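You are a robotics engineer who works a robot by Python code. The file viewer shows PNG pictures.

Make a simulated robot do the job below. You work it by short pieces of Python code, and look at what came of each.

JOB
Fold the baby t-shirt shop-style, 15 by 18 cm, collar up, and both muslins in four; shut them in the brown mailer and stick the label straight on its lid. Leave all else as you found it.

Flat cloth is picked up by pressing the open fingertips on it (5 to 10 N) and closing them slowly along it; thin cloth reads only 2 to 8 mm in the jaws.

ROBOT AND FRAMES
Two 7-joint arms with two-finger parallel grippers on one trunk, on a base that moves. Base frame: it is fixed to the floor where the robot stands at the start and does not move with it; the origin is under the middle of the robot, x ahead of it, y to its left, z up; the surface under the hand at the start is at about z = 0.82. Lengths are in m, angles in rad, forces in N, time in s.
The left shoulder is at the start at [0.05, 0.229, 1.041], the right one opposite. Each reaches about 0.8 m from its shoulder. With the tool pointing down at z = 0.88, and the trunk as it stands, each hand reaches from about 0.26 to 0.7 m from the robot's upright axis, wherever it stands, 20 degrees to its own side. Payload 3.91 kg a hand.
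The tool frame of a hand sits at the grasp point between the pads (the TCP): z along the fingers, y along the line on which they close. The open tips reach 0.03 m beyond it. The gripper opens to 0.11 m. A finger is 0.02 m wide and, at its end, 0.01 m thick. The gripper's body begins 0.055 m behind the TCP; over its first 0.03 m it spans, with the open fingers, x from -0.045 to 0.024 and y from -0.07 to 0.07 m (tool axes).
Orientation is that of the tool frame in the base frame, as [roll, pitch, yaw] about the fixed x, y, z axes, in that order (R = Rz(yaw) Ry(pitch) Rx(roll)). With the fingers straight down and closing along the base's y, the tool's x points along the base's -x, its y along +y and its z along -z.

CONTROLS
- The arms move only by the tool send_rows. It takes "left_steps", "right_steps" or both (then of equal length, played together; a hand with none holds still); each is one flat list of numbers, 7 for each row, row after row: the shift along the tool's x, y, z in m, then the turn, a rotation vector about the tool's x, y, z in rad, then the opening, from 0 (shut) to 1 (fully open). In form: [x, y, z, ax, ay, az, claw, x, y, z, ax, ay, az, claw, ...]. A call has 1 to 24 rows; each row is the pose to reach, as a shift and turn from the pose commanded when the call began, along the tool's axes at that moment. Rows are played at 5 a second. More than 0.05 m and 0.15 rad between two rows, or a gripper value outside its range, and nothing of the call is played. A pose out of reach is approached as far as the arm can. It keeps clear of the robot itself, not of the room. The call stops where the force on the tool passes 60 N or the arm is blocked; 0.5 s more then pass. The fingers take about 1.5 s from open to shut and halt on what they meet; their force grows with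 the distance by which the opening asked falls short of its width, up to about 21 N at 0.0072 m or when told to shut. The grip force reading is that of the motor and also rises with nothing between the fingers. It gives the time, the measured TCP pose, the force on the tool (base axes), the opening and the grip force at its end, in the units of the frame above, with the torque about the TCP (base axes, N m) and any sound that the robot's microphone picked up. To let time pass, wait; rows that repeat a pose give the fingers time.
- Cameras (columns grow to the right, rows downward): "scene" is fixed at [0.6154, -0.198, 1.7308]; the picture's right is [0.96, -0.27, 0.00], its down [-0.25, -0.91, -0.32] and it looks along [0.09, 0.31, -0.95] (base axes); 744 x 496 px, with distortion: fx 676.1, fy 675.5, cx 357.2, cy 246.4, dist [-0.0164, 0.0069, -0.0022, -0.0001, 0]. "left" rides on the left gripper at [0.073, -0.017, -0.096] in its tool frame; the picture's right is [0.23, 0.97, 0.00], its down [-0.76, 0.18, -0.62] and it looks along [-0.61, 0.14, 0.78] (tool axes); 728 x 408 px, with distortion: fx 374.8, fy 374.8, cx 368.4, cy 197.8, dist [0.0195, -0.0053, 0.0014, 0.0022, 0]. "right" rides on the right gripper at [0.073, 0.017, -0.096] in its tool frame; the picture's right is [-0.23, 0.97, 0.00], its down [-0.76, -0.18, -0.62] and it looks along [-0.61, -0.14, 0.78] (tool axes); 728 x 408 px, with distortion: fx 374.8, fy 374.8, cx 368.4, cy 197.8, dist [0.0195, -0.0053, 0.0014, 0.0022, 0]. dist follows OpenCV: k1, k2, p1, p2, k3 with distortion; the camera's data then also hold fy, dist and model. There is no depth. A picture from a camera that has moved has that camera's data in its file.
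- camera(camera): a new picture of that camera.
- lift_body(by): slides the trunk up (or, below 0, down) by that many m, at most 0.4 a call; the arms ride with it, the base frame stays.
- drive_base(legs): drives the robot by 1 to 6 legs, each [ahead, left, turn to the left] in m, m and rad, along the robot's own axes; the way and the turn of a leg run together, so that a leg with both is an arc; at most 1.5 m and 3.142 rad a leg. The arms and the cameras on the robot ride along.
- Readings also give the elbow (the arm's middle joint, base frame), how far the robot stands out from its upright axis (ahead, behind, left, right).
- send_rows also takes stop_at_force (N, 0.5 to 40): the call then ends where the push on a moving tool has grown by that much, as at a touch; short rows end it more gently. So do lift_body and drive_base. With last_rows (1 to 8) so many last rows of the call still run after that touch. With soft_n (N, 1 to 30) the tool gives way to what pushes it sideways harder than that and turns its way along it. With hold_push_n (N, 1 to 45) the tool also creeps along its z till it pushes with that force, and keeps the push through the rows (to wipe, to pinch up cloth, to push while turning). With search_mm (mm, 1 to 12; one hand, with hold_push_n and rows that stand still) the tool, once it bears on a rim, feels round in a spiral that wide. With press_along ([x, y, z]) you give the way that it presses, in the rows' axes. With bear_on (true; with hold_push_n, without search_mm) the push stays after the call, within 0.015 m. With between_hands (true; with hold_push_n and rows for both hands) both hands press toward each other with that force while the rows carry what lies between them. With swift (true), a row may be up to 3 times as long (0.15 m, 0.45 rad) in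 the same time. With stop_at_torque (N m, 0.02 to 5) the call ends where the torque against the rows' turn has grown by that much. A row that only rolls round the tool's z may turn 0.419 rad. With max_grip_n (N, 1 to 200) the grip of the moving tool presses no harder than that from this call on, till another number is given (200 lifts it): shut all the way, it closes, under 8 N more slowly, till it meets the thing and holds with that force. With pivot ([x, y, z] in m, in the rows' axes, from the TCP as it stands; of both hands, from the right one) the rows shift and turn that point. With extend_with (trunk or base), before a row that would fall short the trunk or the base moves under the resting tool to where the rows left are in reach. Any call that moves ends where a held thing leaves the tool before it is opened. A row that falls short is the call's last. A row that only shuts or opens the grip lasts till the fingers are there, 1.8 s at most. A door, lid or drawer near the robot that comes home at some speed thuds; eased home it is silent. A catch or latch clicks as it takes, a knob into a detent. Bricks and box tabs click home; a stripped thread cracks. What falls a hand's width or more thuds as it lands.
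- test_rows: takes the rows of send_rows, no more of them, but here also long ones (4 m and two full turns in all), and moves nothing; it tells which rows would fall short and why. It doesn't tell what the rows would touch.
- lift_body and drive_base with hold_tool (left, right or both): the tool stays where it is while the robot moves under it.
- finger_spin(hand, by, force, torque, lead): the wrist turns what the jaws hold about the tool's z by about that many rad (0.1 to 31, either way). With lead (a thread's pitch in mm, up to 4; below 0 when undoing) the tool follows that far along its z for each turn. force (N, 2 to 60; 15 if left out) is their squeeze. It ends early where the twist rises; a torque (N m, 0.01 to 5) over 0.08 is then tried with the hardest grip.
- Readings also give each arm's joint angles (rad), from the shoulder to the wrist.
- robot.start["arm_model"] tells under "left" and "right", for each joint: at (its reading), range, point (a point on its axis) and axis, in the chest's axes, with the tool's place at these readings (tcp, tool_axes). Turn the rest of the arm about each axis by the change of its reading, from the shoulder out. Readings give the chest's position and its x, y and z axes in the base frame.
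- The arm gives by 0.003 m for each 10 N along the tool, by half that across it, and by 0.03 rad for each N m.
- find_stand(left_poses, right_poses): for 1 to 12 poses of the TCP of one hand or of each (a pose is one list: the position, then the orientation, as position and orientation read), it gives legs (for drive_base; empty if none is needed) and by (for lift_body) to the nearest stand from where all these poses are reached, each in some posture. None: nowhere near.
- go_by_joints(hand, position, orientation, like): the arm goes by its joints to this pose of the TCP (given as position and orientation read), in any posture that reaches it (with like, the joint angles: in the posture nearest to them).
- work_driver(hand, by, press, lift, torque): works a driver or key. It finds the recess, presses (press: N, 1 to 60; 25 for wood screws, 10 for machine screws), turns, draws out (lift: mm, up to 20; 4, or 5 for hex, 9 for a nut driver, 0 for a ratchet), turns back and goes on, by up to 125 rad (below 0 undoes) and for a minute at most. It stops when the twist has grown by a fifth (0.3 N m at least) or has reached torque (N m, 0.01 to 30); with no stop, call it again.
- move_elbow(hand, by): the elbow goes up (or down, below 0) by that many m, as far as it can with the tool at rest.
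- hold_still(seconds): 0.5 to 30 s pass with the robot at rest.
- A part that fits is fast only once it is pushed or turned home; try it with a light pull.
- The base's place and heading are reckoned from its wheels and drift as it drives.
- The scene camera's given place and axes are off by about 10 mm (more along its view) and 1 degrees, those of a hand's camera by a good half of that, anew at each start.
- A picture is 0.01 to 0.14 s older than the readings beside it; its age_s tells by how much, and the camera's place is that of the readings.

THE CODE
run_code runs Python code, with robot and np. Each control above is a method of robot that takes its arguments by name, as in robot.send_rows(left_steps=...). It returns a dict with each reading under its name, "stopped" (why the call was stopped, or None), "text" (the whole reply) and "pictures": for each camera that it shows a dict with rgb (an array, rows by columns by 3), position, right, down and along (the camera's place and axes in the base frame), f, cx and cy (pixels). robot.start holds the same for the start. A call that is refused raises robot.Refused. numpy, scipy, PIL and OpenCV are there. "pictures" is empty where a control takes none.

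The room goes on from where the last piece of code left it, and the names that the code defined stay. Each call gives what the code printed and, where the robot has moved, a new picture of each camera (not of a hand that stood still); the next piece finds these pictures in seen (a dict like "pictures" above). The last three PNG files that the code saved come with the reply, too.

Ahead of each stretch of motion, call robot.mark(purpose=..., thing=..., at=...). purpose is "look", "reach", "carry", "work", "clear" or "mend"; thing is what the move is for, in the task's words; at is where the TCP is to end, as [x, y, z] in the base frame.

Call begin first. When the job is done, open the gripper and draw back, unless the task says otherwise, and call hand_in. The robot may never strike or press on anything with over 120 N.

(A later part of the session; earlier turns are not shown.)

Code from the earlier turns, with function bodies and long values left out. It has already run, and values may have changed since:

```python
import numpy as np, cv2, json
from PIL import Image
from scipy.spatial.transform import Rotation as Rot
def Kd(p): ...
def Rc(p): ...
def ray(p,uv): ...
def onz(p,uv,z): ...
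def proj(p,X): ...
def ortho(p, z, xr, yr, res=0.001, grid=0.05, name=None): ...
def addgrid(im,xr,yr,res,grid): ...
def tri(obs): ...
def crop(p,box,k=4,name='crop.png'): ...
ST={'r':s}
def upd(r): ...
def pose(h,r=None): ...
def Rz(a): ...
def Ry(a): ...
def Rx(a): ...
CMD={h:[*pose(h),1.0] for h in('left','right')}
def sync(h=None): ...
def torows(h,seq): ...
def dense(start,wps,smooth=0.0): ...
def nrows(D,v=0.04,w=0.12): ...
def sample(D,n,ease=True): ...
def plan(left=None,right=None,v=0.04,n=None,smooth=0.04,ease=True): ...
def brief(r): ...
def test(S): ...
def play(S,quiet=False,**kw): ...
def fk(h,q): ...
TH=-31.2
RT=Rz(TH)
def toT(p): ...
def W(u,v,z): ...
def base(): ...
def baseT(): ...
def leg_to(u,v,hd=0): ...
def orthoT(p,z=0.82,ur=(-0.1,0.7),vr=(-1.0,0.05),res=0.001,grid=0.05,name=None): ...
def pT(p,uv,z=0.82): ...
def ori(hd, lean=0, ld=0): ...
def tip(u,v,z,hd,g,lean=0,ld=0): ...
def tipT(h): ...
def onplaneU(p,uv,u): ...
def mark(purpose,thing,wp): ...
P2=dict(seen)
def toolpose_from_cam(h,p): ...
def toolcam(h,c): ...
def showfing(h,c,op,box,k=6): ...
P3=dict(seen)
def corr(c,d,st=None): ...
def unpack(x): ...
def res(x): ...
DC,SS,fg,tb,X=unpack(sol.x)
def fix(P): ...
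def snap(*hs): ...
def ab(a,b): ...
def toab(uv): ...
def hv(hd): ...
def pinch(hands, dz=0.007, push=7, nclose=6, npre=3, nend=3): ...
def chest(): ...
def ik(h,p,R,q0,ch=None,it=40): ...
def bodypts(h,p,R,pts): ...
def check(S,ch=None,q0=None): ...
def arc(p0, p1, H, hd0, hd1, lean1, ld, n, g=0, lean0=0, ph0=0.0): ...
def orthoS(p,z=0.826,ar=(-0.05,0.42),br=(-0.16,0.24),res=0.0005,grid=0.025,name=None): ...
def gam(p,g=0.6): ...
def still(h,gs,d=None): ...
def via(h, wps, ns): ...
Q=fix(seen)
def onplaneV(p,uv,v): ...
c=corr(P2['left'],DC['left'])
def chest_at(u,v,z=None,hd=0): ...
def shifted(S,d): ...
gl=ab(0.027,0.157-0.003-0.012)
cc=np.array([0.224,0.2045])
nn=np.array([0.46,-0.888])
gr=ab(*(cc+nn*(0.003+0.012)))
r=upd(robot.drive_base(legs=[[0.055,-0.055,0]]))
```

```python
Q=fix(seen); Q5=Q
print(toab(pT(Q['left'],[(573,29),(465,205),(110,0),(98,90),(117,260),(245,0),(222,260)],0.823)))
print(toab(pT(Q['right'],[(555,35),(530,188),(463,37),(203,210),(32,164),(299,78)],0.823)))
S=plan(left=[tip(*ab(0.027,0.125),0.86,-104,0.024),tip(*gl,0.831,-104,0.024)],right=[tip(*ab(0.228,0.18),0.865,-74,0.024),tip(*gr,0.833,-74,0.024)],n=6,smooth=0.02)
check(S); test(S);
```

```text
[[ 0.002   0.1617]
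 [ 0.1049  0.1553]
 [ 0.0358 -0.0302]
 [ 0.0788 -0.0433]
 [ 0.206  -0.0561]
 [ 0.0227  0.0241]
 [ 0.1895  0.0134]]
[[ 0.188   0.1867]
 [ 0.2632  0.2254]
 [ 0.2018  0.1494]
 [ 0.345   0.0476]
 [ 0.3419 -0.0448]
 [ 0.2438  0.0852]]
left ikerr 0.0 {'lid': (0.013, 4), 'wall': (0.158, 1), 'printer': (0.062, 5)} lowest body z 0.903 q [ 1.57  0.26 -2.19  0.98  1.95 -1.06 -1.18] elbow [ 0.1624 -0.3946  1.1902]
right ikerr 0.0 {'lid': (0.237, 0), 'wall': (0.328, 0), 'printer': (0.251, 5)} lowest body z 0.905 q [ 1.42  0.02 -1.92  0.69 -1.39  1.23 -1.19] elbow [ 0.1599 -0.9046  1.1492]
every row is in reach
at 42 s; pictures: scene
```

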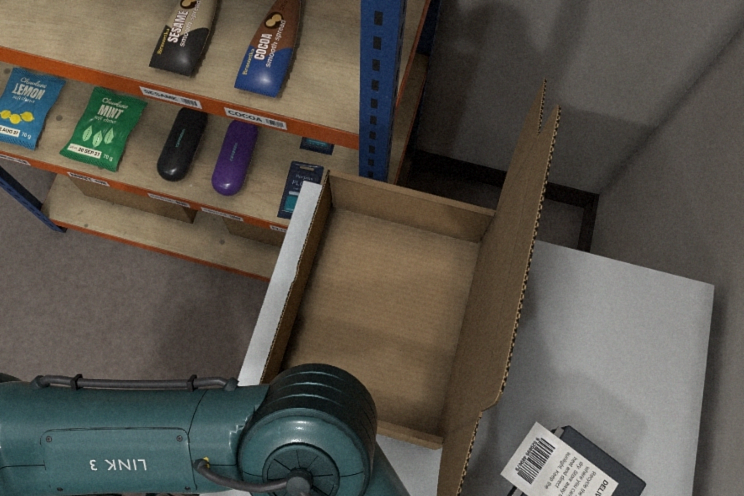

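```python
gl=ab(0.03,0.144); gr=ab(*(np.array([0.2256,0.2055])+nn*0.015))
S=plan(left=[tip(*ab(0.03,0.127),0.86,-104,0.024),tip(*gl,0.833,-104,0.024)],right=[tip(*ab(0.229,0.18),0.865,-74,0.024),tip(*gr,0.836,-74,0.024)],n=6,smooth=0.02)
mark('reach','baby t-shirt',S['left'][-1]); r=play(S); print(tipT('left'),tipT('right'),toT(r['left_elbow']))
```

```text
t=44.7 stop=None
 left: T=[ 0.3888 -0.5407  0.8631] F=[-0.1, -0.1, -0.2] open=0.0232 gf=0.1 q=[1.55, 0.262, -2.138, 0.97, 1.906, -1.098, -1.178]
 right: T=[ 0.399  -0.7479  0.866 ] F=[-0.1, -0.3, 0.2] open=0.0236 gf=0.1 q=[1.426, 0.023, -1.913, 0.686, -1.393, 1.239, -1.201]
 left joints allow a turn about the tool's z of: [1.745, -4.189]
 right joints allow a turn about the tool's z of: [4.189, -1.745]
 stops so far: 1
[ 0.3887 -0.5407  0.8331] [ 0.3991 -0.7478  0.836 ] [ 0.162 -0.395  1.185]
at 45 s; pictures: scene, right, left
```

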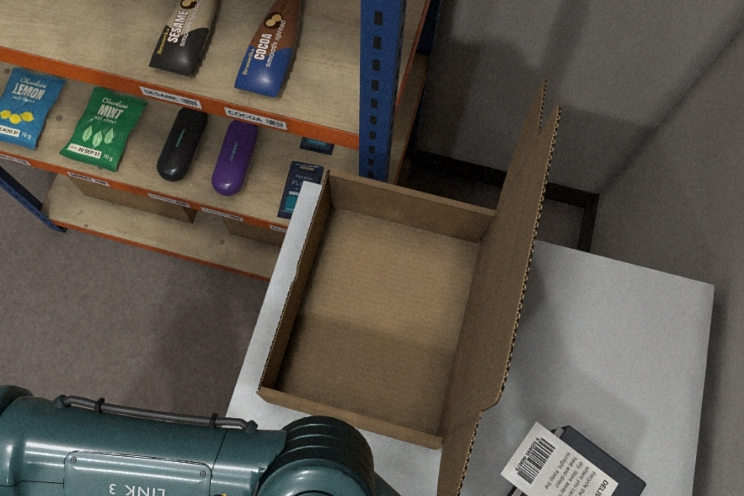

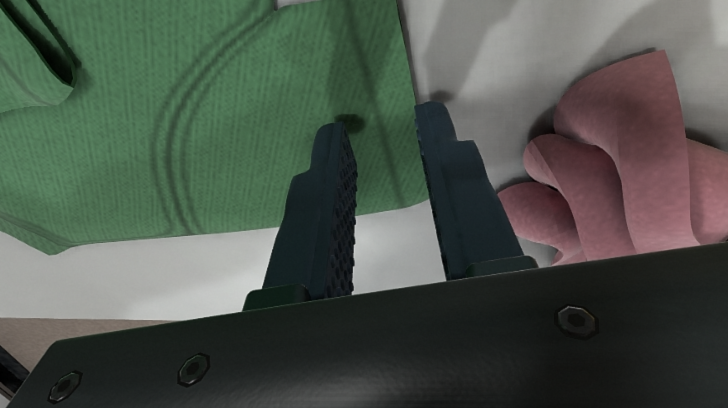

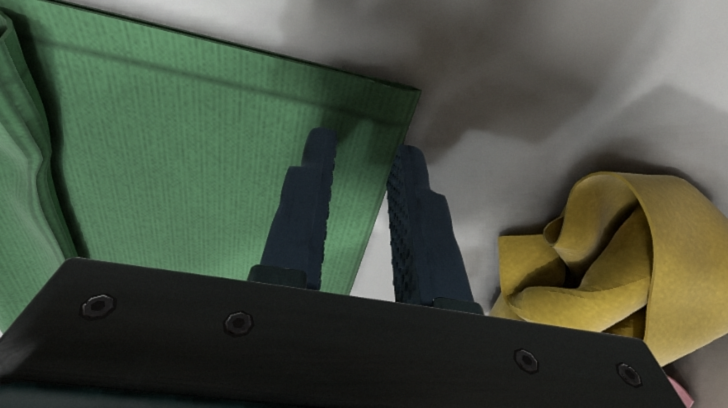

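```python
def intool(h,c,uv,z=0.823):
    p,R=pose(h); X=onz(c,uv,z).reshape(-1,3); return (X-p)@R
def footprint(h,c,z,name=None,k=2):
    p,R=pose(h); w=ST['r'][h+'_opening']; im=cv2.resize(gam(c,0.7),None,fx=k,fy=k,interpolation=cv2.INTER_CUBIC)
    for sy in(-1,1):
        pts=np.array([p+R@np.array([x,sy*(w/2+y),0.03]) for x,y in((.01,0),(-.01,0),(-.01,.01),(.01,.01))]); pts[:,2]=z
        cv2.polylines(im,[((proj(c,pts)+.5)*k).astype(np.int32)],True,(255,0,0),1)
    if name: Image.fromarray(im).save(name)
    return im
Q=fix(seen)
print(intool('left',Q['left'],[(421,90),(404,140),(380,208),(351,292)]))
print(intool('right',Q['right'],[(398,0),(415,100),(428,198)]))
```

```text
[[ 0.0296  0.018   0.04  ]
 [ 0.007   0.018   0.04  ]
 [-0.0318  0.0177  0.04  ]
 [-0.0993  0.0173  0.04  ]]
[[ 0.0394  0.0144  0.0431]
 [ 0.0046  0.0144  0.043 ]
 [-0.0435  0.0125  0.0429]]
at 45 s; pictures: none, as the robot has not moved
```

```python
CMD['left'][0]=CMD['left'][0]; 
def pinch(hands,dz=0.007,push=7,nclose=4,npre=2,nend=1,off=None):
    S={}
    for h,hd in hands.items():
        p,R,g=CMD[h]; w=g*0.11; seq=[]; p=p+(np.zeros(3) if not off or h not in off else off[h])
        d=dz[h] if isinstance(dz,dict) else dz
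        for i in range(npre): seq.append((p+np.array([0,0,-d]),R,g))
        for i in range(1,nclose+1):
            f=i/nclose; sh=np.zeros(3) if hd is None else hv(hd)*min(w*f,w-0.004)/2
            seq.append((p+np.array([0,0,-d])+sh,R,g*(1-f)))
        seq+= [seq[-1]]*nend
        S[h]=seq
    r=play(S,hold_push_n=push)
    for h in hands: print(h,'tip',tipT(h))
    return r
mark('work','baby t-shirt',tip(*ab(0.03,0.136),0.821,-104,0))
r=pinch({'left':166,'right':196},dz=0.009,off={'left':0.002*hv(-14),'right':0.001*hv(196)})
```

```text
t=46.4 stop=None
 left: T=[ 0.3823 -0.5392  0.8508] F=[0.3, -1.2, 6.9] open=0.0028 gf=20.9 q=[1.531, 0.278, -2.138, 1.0, 1.874, -1.065, -1.155]
 right: T=[ 0.3887 -0.7509  0.8551] F=[0.1, 0.4, 6.8] open=0.0031 gf=21.6 q=[1.419, 0.063, -1.925, 0.77, -1.414, 1.203, -1.15]
 left joints allow a turn about the tool's z of: [1.745, -4.189]
 right joints allow a turn about the tool's z of: [4.189, -1.745]
 stops so far: 1
left tip [ 0.3825 -0.5393  0.8208]
right tip [ 0.3889 -0.7507  0.8251]
at 46 s; pictures: scene, right, left
```

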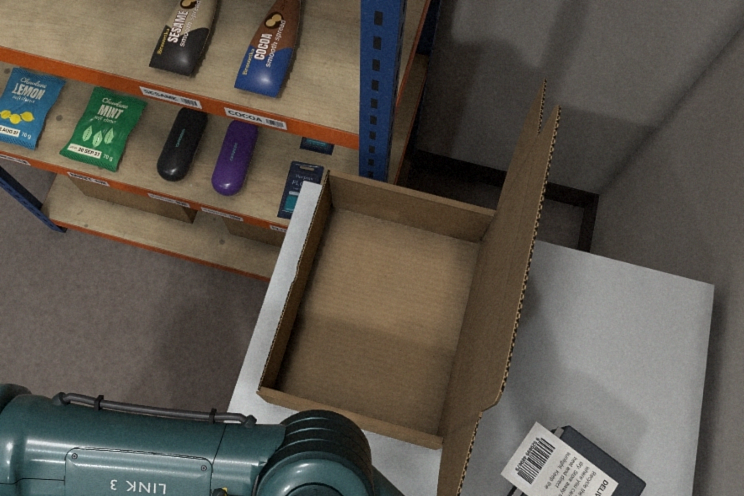

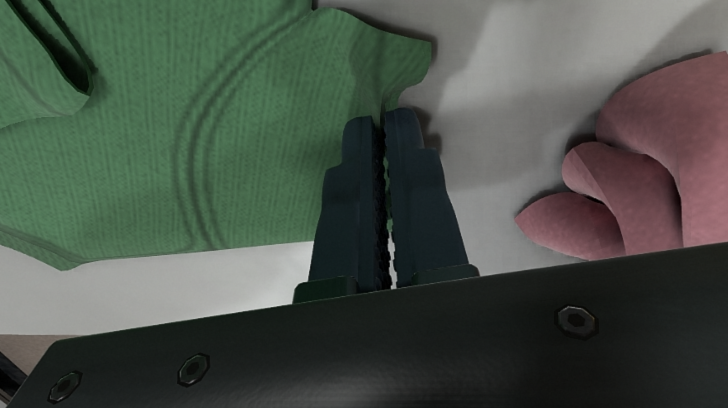

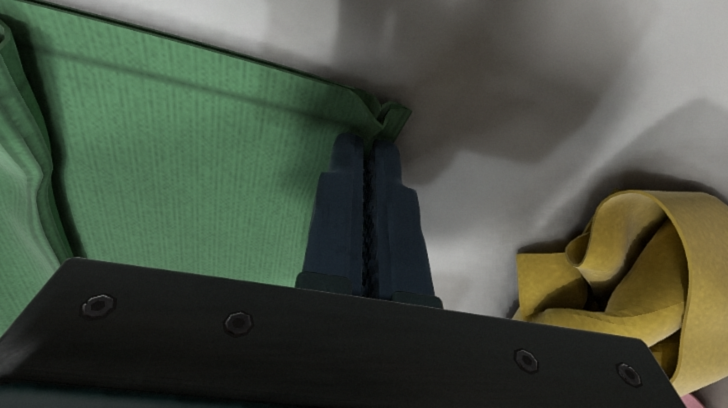

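```python
print(toab(tipT('left')),toab(tipT('right')))
n=14
S={'left':arc(tipT('left'),[*ab(0.026,0.084),0.840],0.022,-104,-105,30,-15,n),
   'right':arc(tipT('right'),[*ab(0.224,0.011),0.850],0.064,-74,-134,30,-15,n)}
check(S); mark('work','baby t-shirt',S['right'][-1]); r=play(S); print(toab(tipT('left')),tipT('left'),toab(tipT('right')),tipT('right'))
```

```text
[0.0302 0.1373] [0.2365 0.1839]
left ikerr 0.0 {'lid': (0.008, 1), 'wall': (0.087, 13), 'printer': (0.058, 0)} lowest body z 0.876 q [ 1.7   0.62 -2.32  1.81  0.81 -0.67 -0.15] elbow [ 0.1184 -0.2894  1.2208]
right ikerr 0.0 {'lid': (0.216, 9), 'wall': (0.305, 13), 'printer': (0.253, 0)} lowest body z 0.888 q [ 1.62  0.07 -2.16  1.89 -2.19  1.31  1.23] elbow [ 0.1632 -0.9236  1.2059]
t=49.7 stop=None
 left: T=[ 0.3156 -0.5208  0.862 ] F=[0.0, -0.1, -0.3] open=0.0025 gf=21.5 q=[1.588, 0.686, -2.176, 1.813, 0.815, -0.757, -0.257]
 right: T=[ 0.2066 -0.7023  0.8732] F=[-1.1, -0.5, -0.1] open=0.0028 gf=21.0 q=[1.599, 0.087, -2.15, 1.897, -2.204, 1.328, 1.211]
 left joints allow a turn about the tool's z of: [3.142, -4.712]
 right joints allow a turn about the tool's z of: [2.443, -4.538]
 stops so far: 1
[0.0257 0.0829] [ 0.33   -0.5246  0.8359] [0.2247 0.0106] [ 0.221  -0.7061  0.8472]
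at 50 s; pictures: scene, right, left
```

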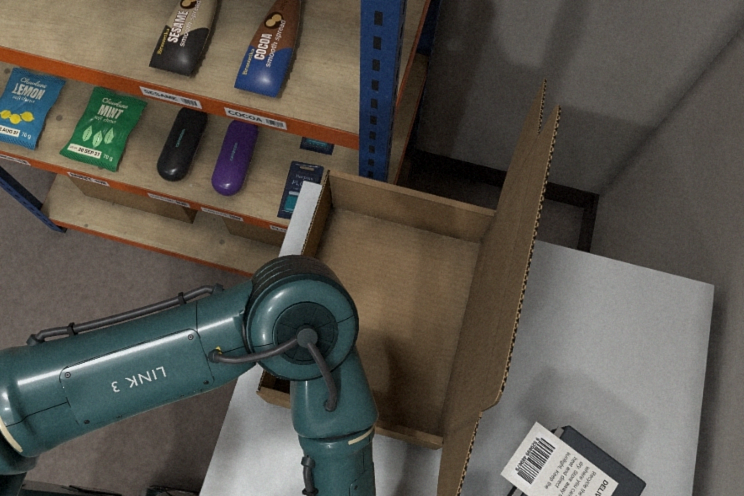

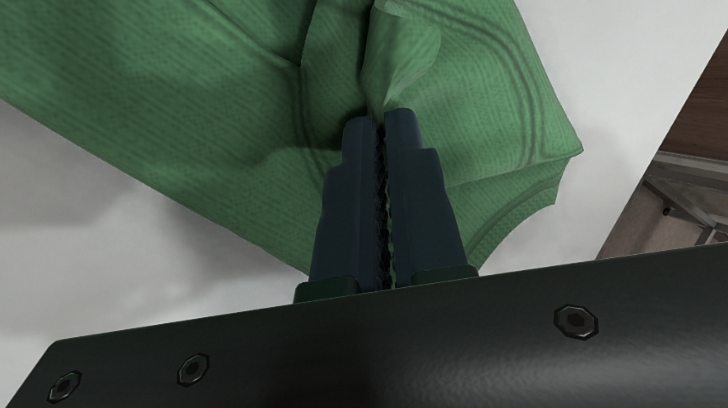

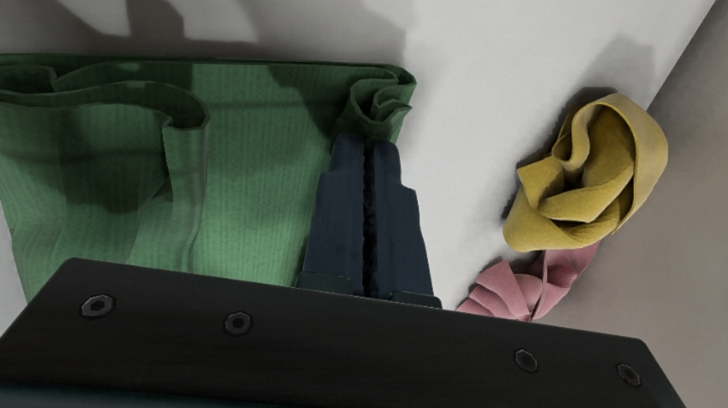

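```python
Q=fix(seen); Q6=Q; orthoS(Q['left'],name='a.png'); orthoS(Q['right'],name='b.png')
print(toab(pT(Q['left'],[(416,80),(398,135),(0,215),(22,290)],0.825)))
print(toab(pT(Q['right'],[(0,99),(150,187),(308,275),(514,0),(583,150),(555,204)],0.825)))
```

```text
[[-0.0008  0.1106]
 [ 0.0253  0.1086]
 [ 0.0315 -0.0297]
 [ 0.0649 -0.0357]]
[[ 0.1284 -0.0522]
 [ 0.1745 -0.0537]
 [ 0.246  -0.0539]
 [ 0.2459  0.0969]
 [ 0.3347  0.0802]
 [ 0.3428  0.0487]]
at 50 s; pictures: a.png, b.png
```

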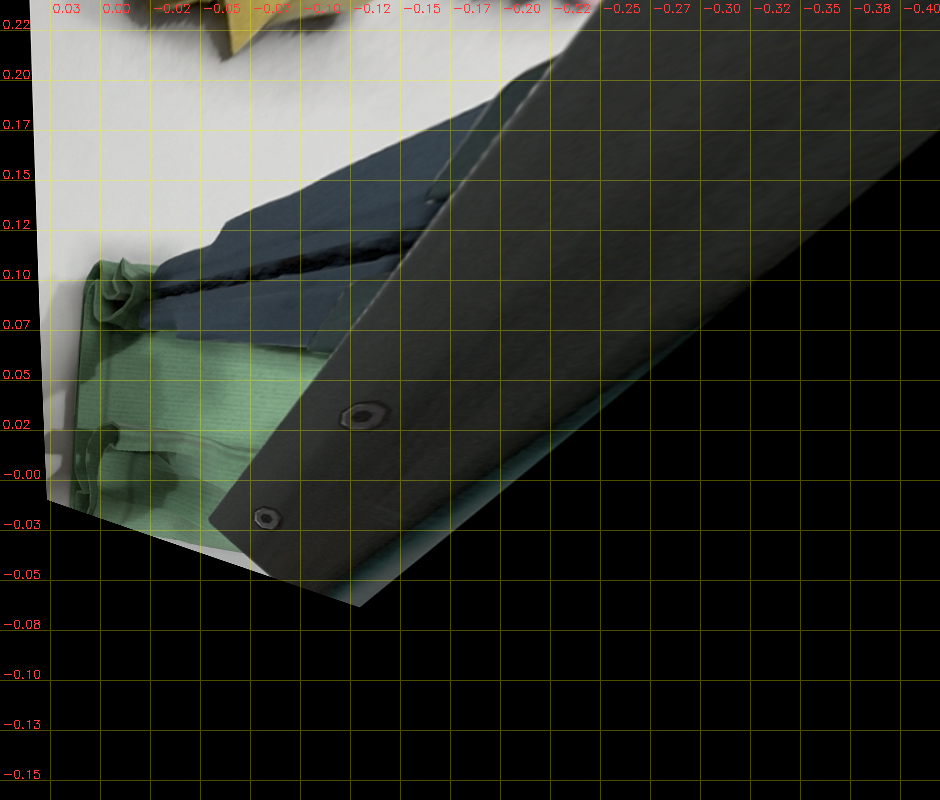

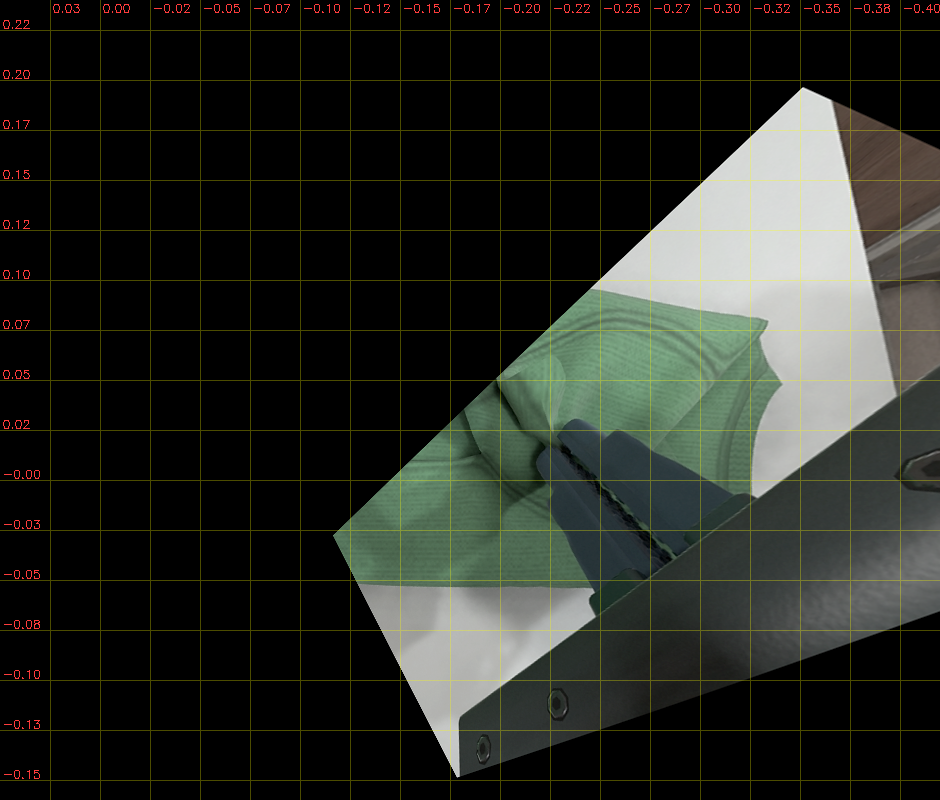

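```python
def handpts(h,p,R,g):
    sg=-1 if h=='left' else 1; w=g*0.11/2
    L=[((0,0,-0.19),0.052),((0,0,-0.14),0.046),((0,0,-0.105),0.045),((0.078,sg*0.017,-0.105),0.024),((0.055,sg*0.01,-0.13),0.012),((-0.003,0.045,-0.07),0.027),((-0.003,-0.045,-0.07),0.027),((-0.025,0,-0.075),0.022)]
    for z in(0.02,0,-0.02,-0.04):
        for sy in(-1,1): L.append(((0,sy*(w+0.007),z),0.012))
    return np.array([p+R@np.array(l) for l,_ in L]),np.array([r for _,r in L])
def hh(S):
    n=len(next(iter(S.values()))); o=[]
    for i in range(n):
        a=S['left'][i] if 'left' in S else CMD['left']; b=S['right'][i] if 'right' in S else CMD['right']
        A,ra=handpts('left',*a); B,rb=handpts('right',*b)
        o.append((np.linalg.norm(A[:,None]-B[None],axis=2)-ra[:,None]-rb[None]).min())
    print('hand-hand min',round(min(o),3),'at',int(np.argmin(o)))
def d2(hd): return np.array([np.cos(np.radians(hd)),np.sin(np.radians(hd))])
pl=tipT('left')[:2]; pr=tipT('right')[:2]
rel={'left':via('left',[tip(*(pl+0.012*d2(165)),0.843,-105,0.024,28,-15),tip(*(pl+0.026*d2(165)),0.846,-105,0.03,22,-15)],[3,2]),
     'right':via('right',[tip(*(pr+0.014*d2(140)),0.850,-134,0.024,26,-15),tip(*(pr+0.036*d2(140)),0.851,-134,0.03,18,-15)],[3,2])}
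def planfrom(S0,n,smooth=0.04,**w):
    out={}
    for h,wp in w.items():
        out[h]=list(S0.get(h,[]))+sample(dense(S0[h][-1] if h in S0 else tuple(CMD[h]),wp,smooth),n)
    return out
gn=ab(0.318,-0.046); gf=ab(0.318,0.072); print(gn,gf)
S=planfrom(rel,16,left=[tip(0.27,-0.51,0.90,-95,0.03,15,-15),tip(0.16,-0.58,0.93,-55,0.03,20,-15),tip(gn[0]-0.005,gn[1]+0.01,0.90,-14,0.03,20,-14)],
  right=[tip(0.21,-0.70,0.92,-145,0.03,5,-15),tip(gf[0]+0.01,gf[1],0.92,-194,0.03)])
hh(S); check(S); test(S);
```

```text
[ 0.1477 -0.7869] [ 0.2635 -0.8094]
hand-hand min 0.059 at 4
left ikerr 0.0001 {'lid': (0.011, 5), 'wall': (0.086, 2), 'printer': (0.091, 0)} lowest body z 0.878 q [ 1.47 -0.   -1.8   1.93  1.04 -1.45  1.78] elbow [ 0.1657 -0.4796  1.164 ]
right ikerr 0.0001 {'lid': (0.21, 4), 'wall': (0.291, 4), 'printer': (0.265, 4)} lowest body z 0.89 q [ 1.66  0.54 -1.88  1.68 -1.53  1.3   1.36] elbow [ 0.1274 -1.0602  1.2185]
every row is in reach
at 50 s; pictures: scene
```

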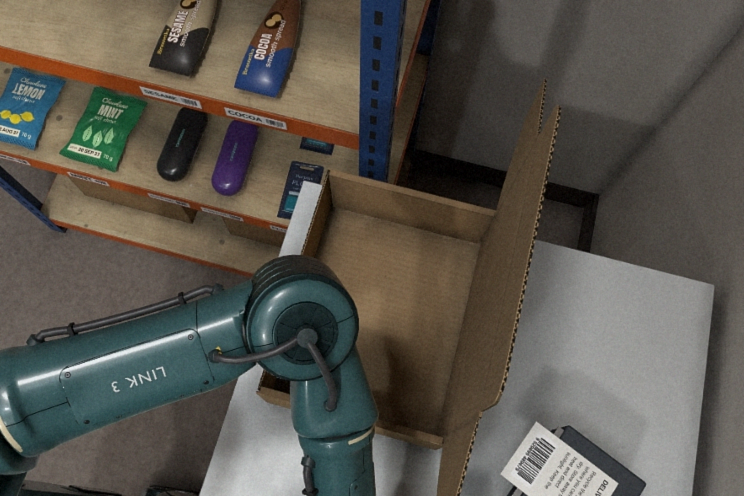

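```python
def part(S,a,b=None): return {h:q[a:b] for h,q in S.items()}
mark('clear','baby t-shirt',S['left'][11]); r=play(part(S,0,12)); Srest=part(S,12)
```

```text
t=52.6 stop=None
 left: T=[ 0.1834 -0.5555  0.9463] F=[-0.1, -0.3, -0.1] open=0.0304 gf=0.0 q=[1.738, 0.75, -2.042, 2.281, 1.094, -1.145, 0.496]
 right: T=[ 0.2231 -0.7255  0.9475] F=[-0.3, -0.3, 0.1] open=0.0298 gf=0.0 q=[1.66, 0.342, -1.876, 1.792, -1.611, 1.302, 1.025]
 left joints allow a turn about the tool's z of: [3.665, -3.142]
 right joints allow a turn about the tool's z of: [1.92, -4.014]
 stops so far: 1
at 53 s; pictures: scene, right, left
```

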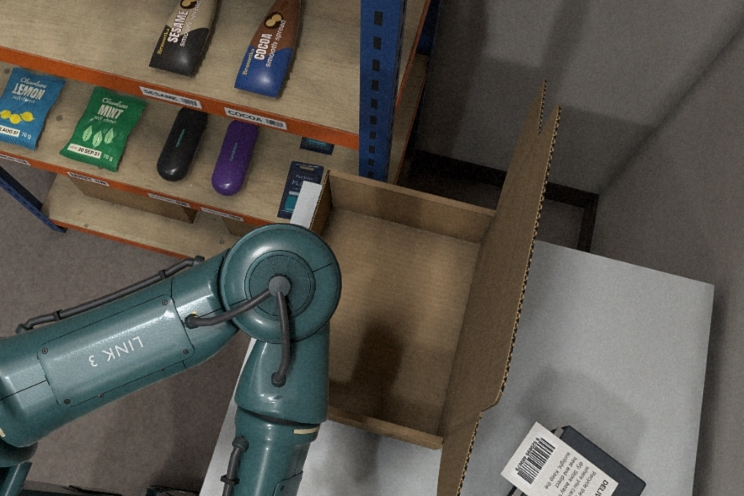

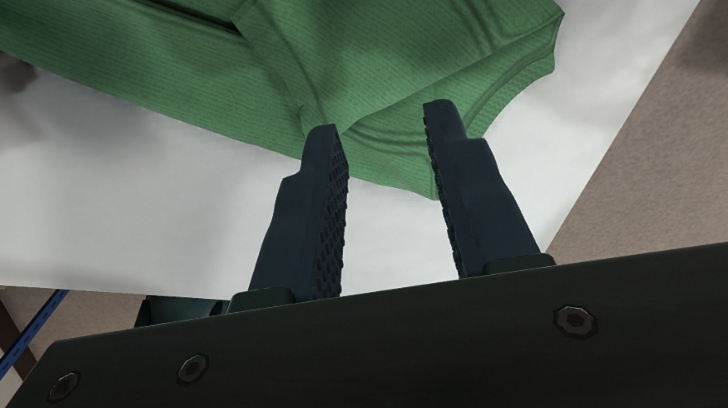

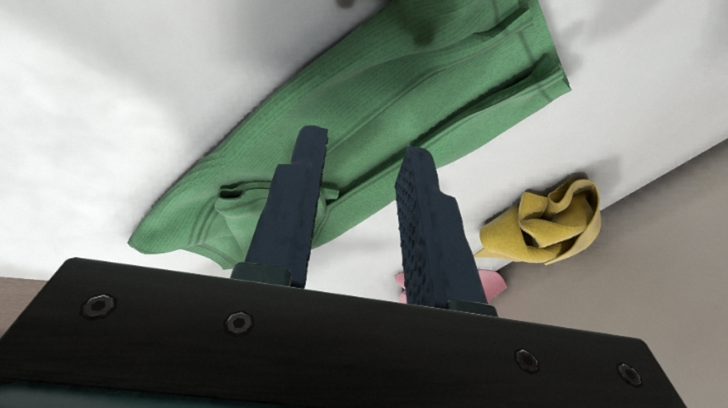

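```python
Q=fix(seen); Q7=Q; orthoS(Q['left'],name='a.png',br=(-0.1,0.15)); orthoS(Q['right'],name='b.png',br=(-0.1,0.15))
print(toab(pT(Q['left'],[(571,90),(538,0),(128,243),(392,0),(290,80),(200,160),(435,168),(320,246)],0.824)))
print(toab(pT(Q['right'],[(564,13),(553,70),(436,199),(0,50),(150,111),(300,160)],0.824)))
```

```text
[[-0.0043  0.1176]
 [-0.0102  0.0294]
 [ 0.3344 -0.0416]
 [ 0.0489 -0.0334]
 [ 0.1214 -0.0423]
 [ 0.2118 -0.0474]
 [ 0.1099  0.1057]
 [ 0.2562  0.1077]]
[[ 0.3302  0.078 ]
 [ 0.3437  0.0513]
 [ 0.3227 -0.0543]
 [ 0.0551 -0.0469]
 [ 0.1304 -0.0553]
 [ 0.223  -0.0569]]
at 53 s; pictures: a.png, b.png
```

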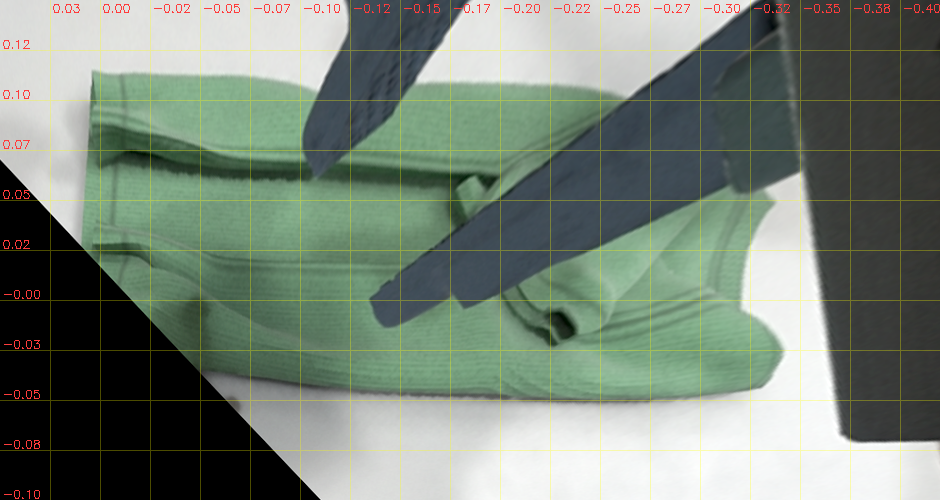

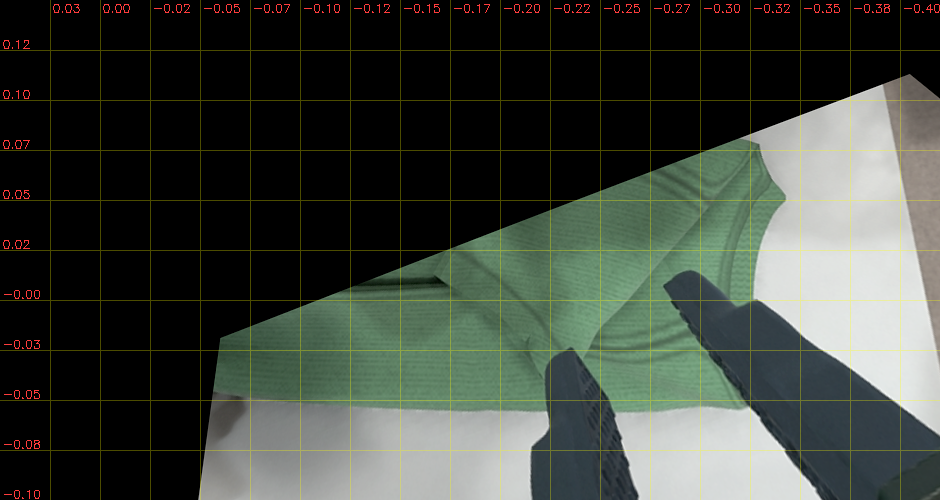

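```python
mark('reach','baby t-shirt',Srest['left'][-1]); r=play(Srest)
r=upd(robot.drive_base(legs=[[0,0.09,0]],hold_tool='both')); sync(); brief(r); print(baseT(),tipT('left'),tipT('right'))
```

```text
t=54.8 stop=None
 left: T=[ 0.1332 -0.7752  0.9248] F=[0.0, -0.2, -0.1] open=0.0304 gf=0.1 q=[1.424, 0.0, -1.782, 1.915, 1.019, -1.482, 1.756]
 right: T=[ 0.2736 -0.81    0.9472] F=[-0.3, -0.1, 0.1] open=0.0298 gf=0.1 q=[1.653, 0.538, -1.881, 1.672, -1.522, 1.302, 1.351]
 left joints allow a turn about the tool's z of: [4.887, -1.92]
 right joints allow a turn about the tool's z of: [1.571, -4.363]
 stops so far: 1
t=57.2 stop=None
 left: T=[ 0.1326 -0.7737  0.924 ] F=[-0.1, -0.1, -0.3] open=0.0304 gf=0.1 q=[1.393, -0.276, -1.754, 1.58, 1.052, -1.475, 1.689]
 right: T=[ 0.2738 -0.8085  0.947 ] F=[-0.1, -0.2, 0.2] open=0.0298 gf=0.0 q=[1.665, 0.777, -1.901, 1.733, -1.545, 1.307, 1.176]
 stops so far: 1
[-0.1923 -0.5931 -0.5419] [ 0.1424 -0.7761  0.8958] [ 0.2737 -0.8086  0.917 ]
at 57 s; pictures: scene, right, left
```

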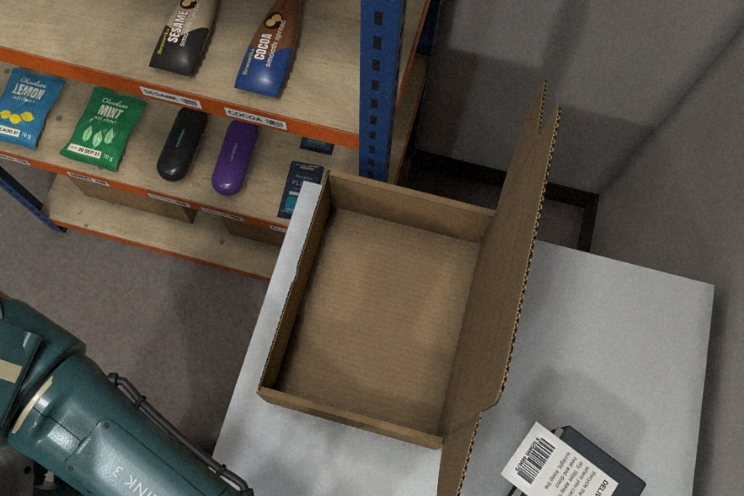

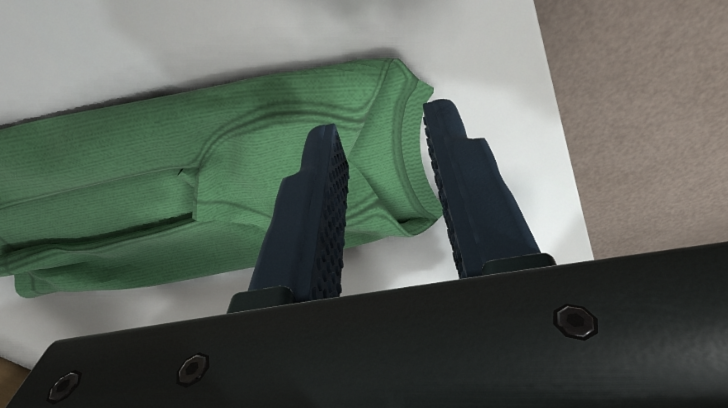

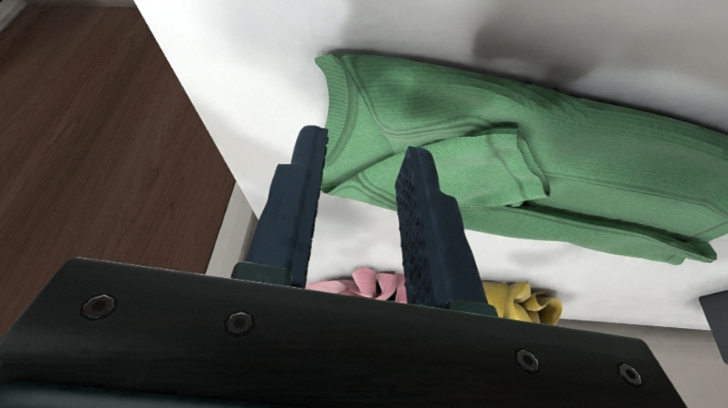

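```python
Q=fix(seen); Q8=Q; a=orthoS(Q['left'],br=(-0.1,0.15)); b=orthoS(Q['right'],br=(-0.1,0.15)); Image.fromarray(np.vstack([a,b])).save('a.png')
crop(np.hstack([gam(Q['left'])[30:250,280:480],gam(Q['right'])[30:250,290:490]]),(0,0,400,220),4,'c.png')
print(toab(pT(Q['left'],[(315,59),(330,53),(716,259)],0.826)))
print(toab(pT(Q['right'],[(399,59),(434,87),(415,235),(442,215),(18,295)],0.826)))
```

```text
[[ 0.3369 -0.0395]
 [ 0.3295 -0.0449]
 [-0.0452  0.1007]]
[[ 0.3268  0.0762]
 [ 0.3426  0.0547]
 [ 0.3067 -0.0602]
 [ 0.3305 -0.0454]
 [-0.0523 -0.0309]]
at 57 s; pictures: a.png, c.png
```

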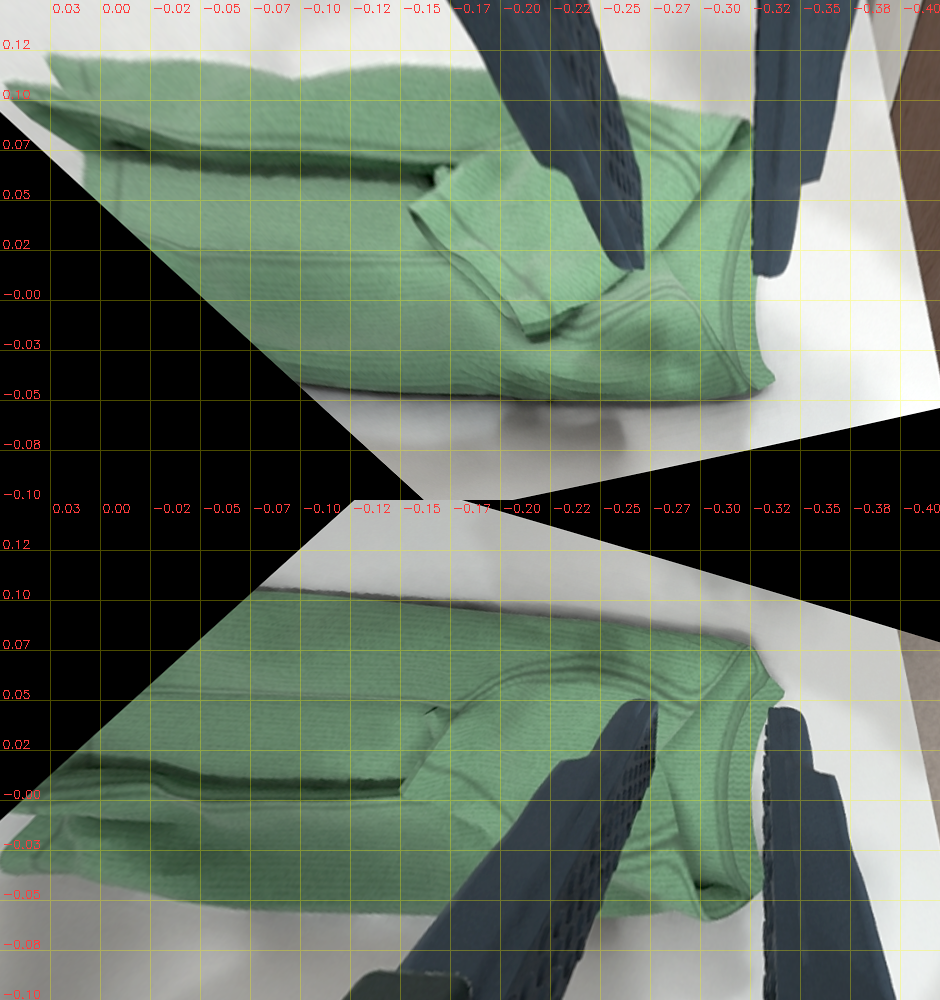

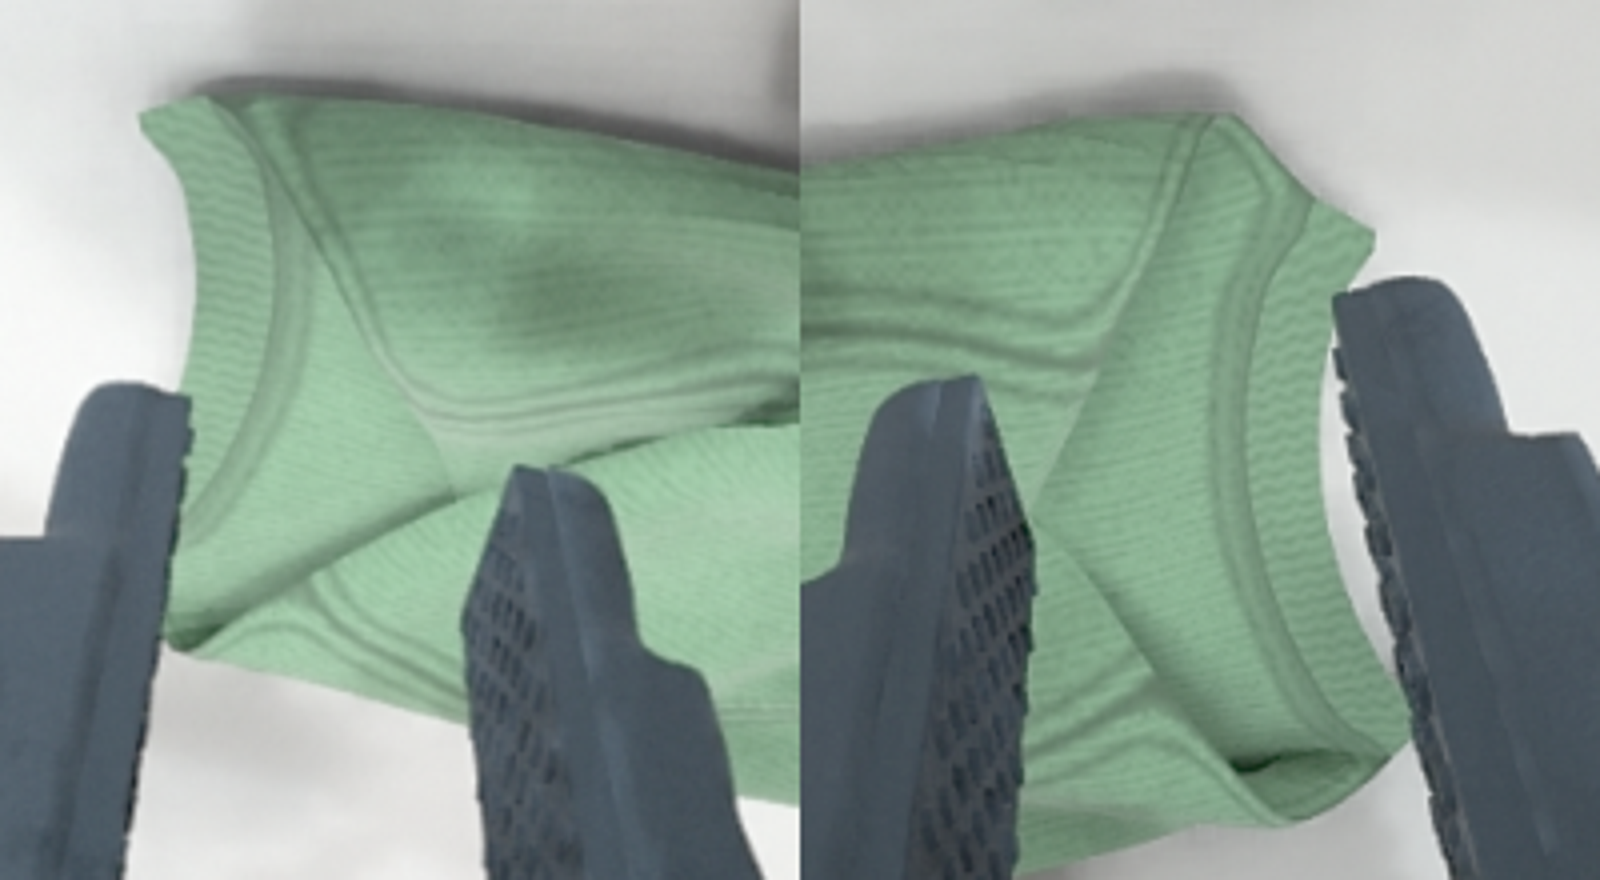

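```python
def arc2(p0,p1,H,R0,R1,n,g=0):
    seq=[]; p0=np.array(p0,float); p1=np.array(p1,float); rv=Rot.from_matrix(R0.T@R1).as_rotvec()
    for i in range(1,n+1):
        t=i/n; t=0.45*t+0.55*(3*t*t-2*t**3)
        p=p0*(1-t)+p1*t; p[2]+=H*np.sin(np.pi*t); R=R0@Rot.from_rotvec(rv*t).as_matrix()
        seq.append((W(*p)-0.03*R[:,2],R,g/0.11))
    return seq
gn=ab(0.306,-0.035); gf=ab(0.308,0.068)
wl=tip(*gn,0.842,-14,0.028,16,-14); wr=tip(*gf,0.842,-194,0.028)
S=plan(left=[wl],right=[wr],n=5); hh(S)
F={'left':arc2([*ab(0.294,-0.035),0.825],[*ab(0.010,-0.013),0.852],0.095,wl[1],ori(-16,26,-70),18),'right':arc2([*ab(0.296,0.068),0.826],[*ab(0.026,0.090),0.854],0.092,wr[1],ori(-196,10,-106),18)}
hh(F); SS_={h:S[h]+F[h] for h in S}; check(SS_); test(SS_);
```

```text
hand-hand min 0.039 at 4
hand-hand min 0.039 at 3
left ikerr 0.0 {'lid': (0.014, 22), 'wall': (0.063, 22), 'printer': (0.103, 22)} lowest body z 0.899 q [ 1.27  0.85 -1.7   1.93  1.3  -0.86  0.84] elbow [ 0.0686 -0.1462  1.1337]
right ikerr 0.0269 {'lid': (0.066, 21), 'wall': (0.139, 22), 'printer': (0.054, 22)} lowest body z 0.907 q [ 1.36 -0.4  -1.86  0.31 -1.53  1.48  1.05] elbow [ 0.1263 -0.6867  1.1383]
every row is in reach
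at 57 s; pictures: scene
```

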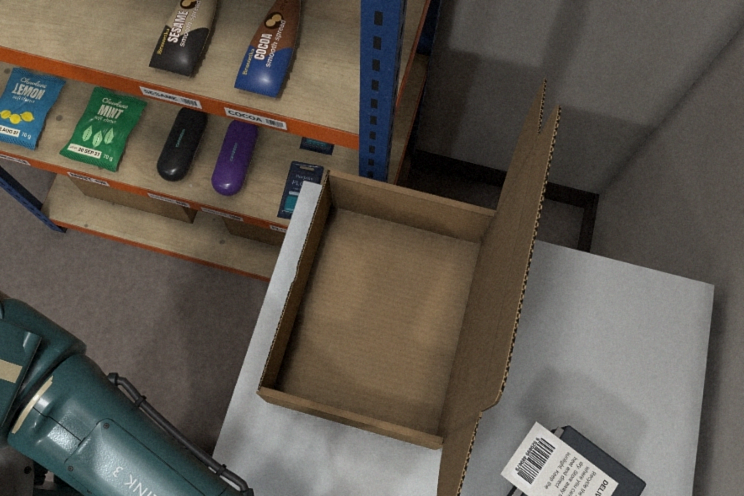

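```python
mark('reach','baby t-shirt',wl); r=play(S)
Q=fix(seen) if False else snap('left','right')
a=footprint('left',Q['left'],0.826); b=footprint('right',Q['right'],0.826)
Image.fromarray(np.hstack([a[60:560,450:1050],b[60:560,450:1050]])).save('a.png')
```

```text
t=58.7 stop=None
 left: T=[ 0.153  -0.7749  0.8705] F=[-0.4, -0.1, -0.2] open=0.0273 gf=0.0 q=[1.292, -0.278, -1.81, 1.415, 1.04, -1.37, 1.573]
 right: T=[ 0.2611 -0.7981  0.8723] F=[-0.2, -0.2, 0.3] open=0.0298 gf=0.0 q=[1.518, 0.733, -1.948, 1.71, -1.674, 1.169, 1.241]
 left joints allow a turn about the tool's z of: [4.712, -1.92]
 right joints allow a turn about the tool's z of: [1.745, -4.189]
 stops so far: 1
at 59 s; pictures: scene, right, left, a.png
```

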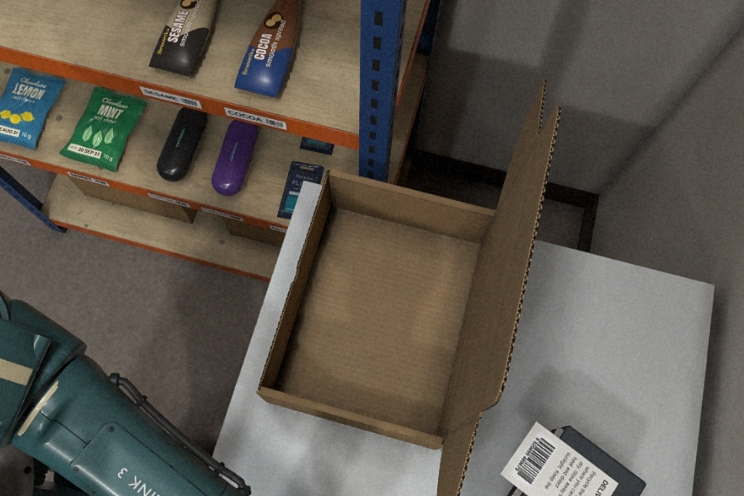

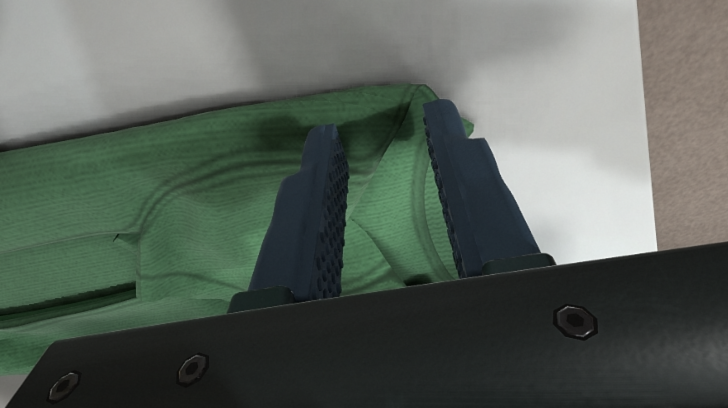

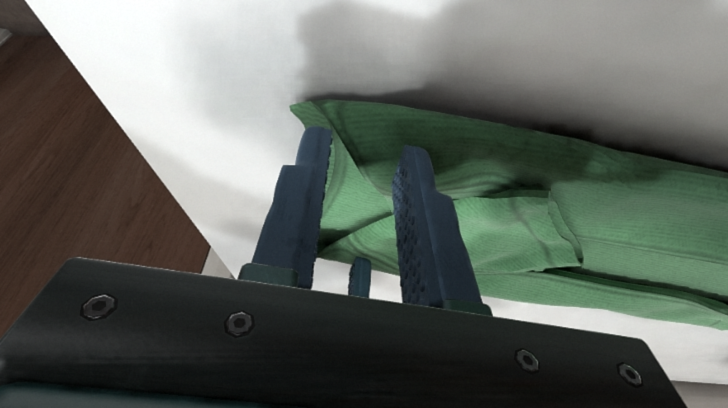

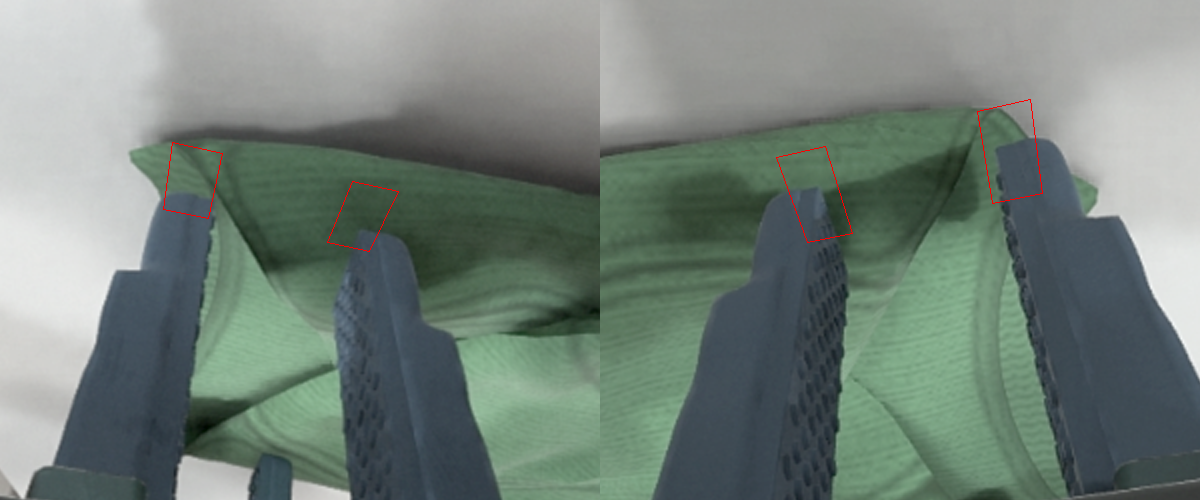

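```python
mark('work','baby t-shirt',tip(*ab(0.294,-0.035),0.825,-14,0,16,-14))
r=pinch({'left':76,'right':76},dz={'left':0.014,'right':0.013},nclose=5,npre=3,nend=1)
print(toab(tipT('left')),toab(tipT('right')))
```

```text
t=65.4 stop=None
 left: T=[ 0.1568 -0.7651  0.8532] F=[-0.8, -0.6, 7.8] open=0.0037 gf=20.9 q=[1.258, -0.25, -1.831, 1.415, 1.005, -1.342, 1.567]
 right: T=[ 0.2644 -0.7873  0.8571] F=[-2.0, -0.9, 7.0] open=0.0053 gf=3.3 q=[1.48, 0.689, -1.944, 1.667, -1.689, 1.147, 1.248]
 left joints allow a turn about the tool's z of: [4.712, -1.92]
 right joints allow a turn about the tool's z of: [1.745, -4.189]
 stops so far: 1
left tip [ 0.165  -0.7671  0.8244]
right tip [ 0.2644 -0.7872  0.8271]
[ 0.2953 -0.0328] [0.296  0.0686]
at 66 s; pictures: scene, right, left
```

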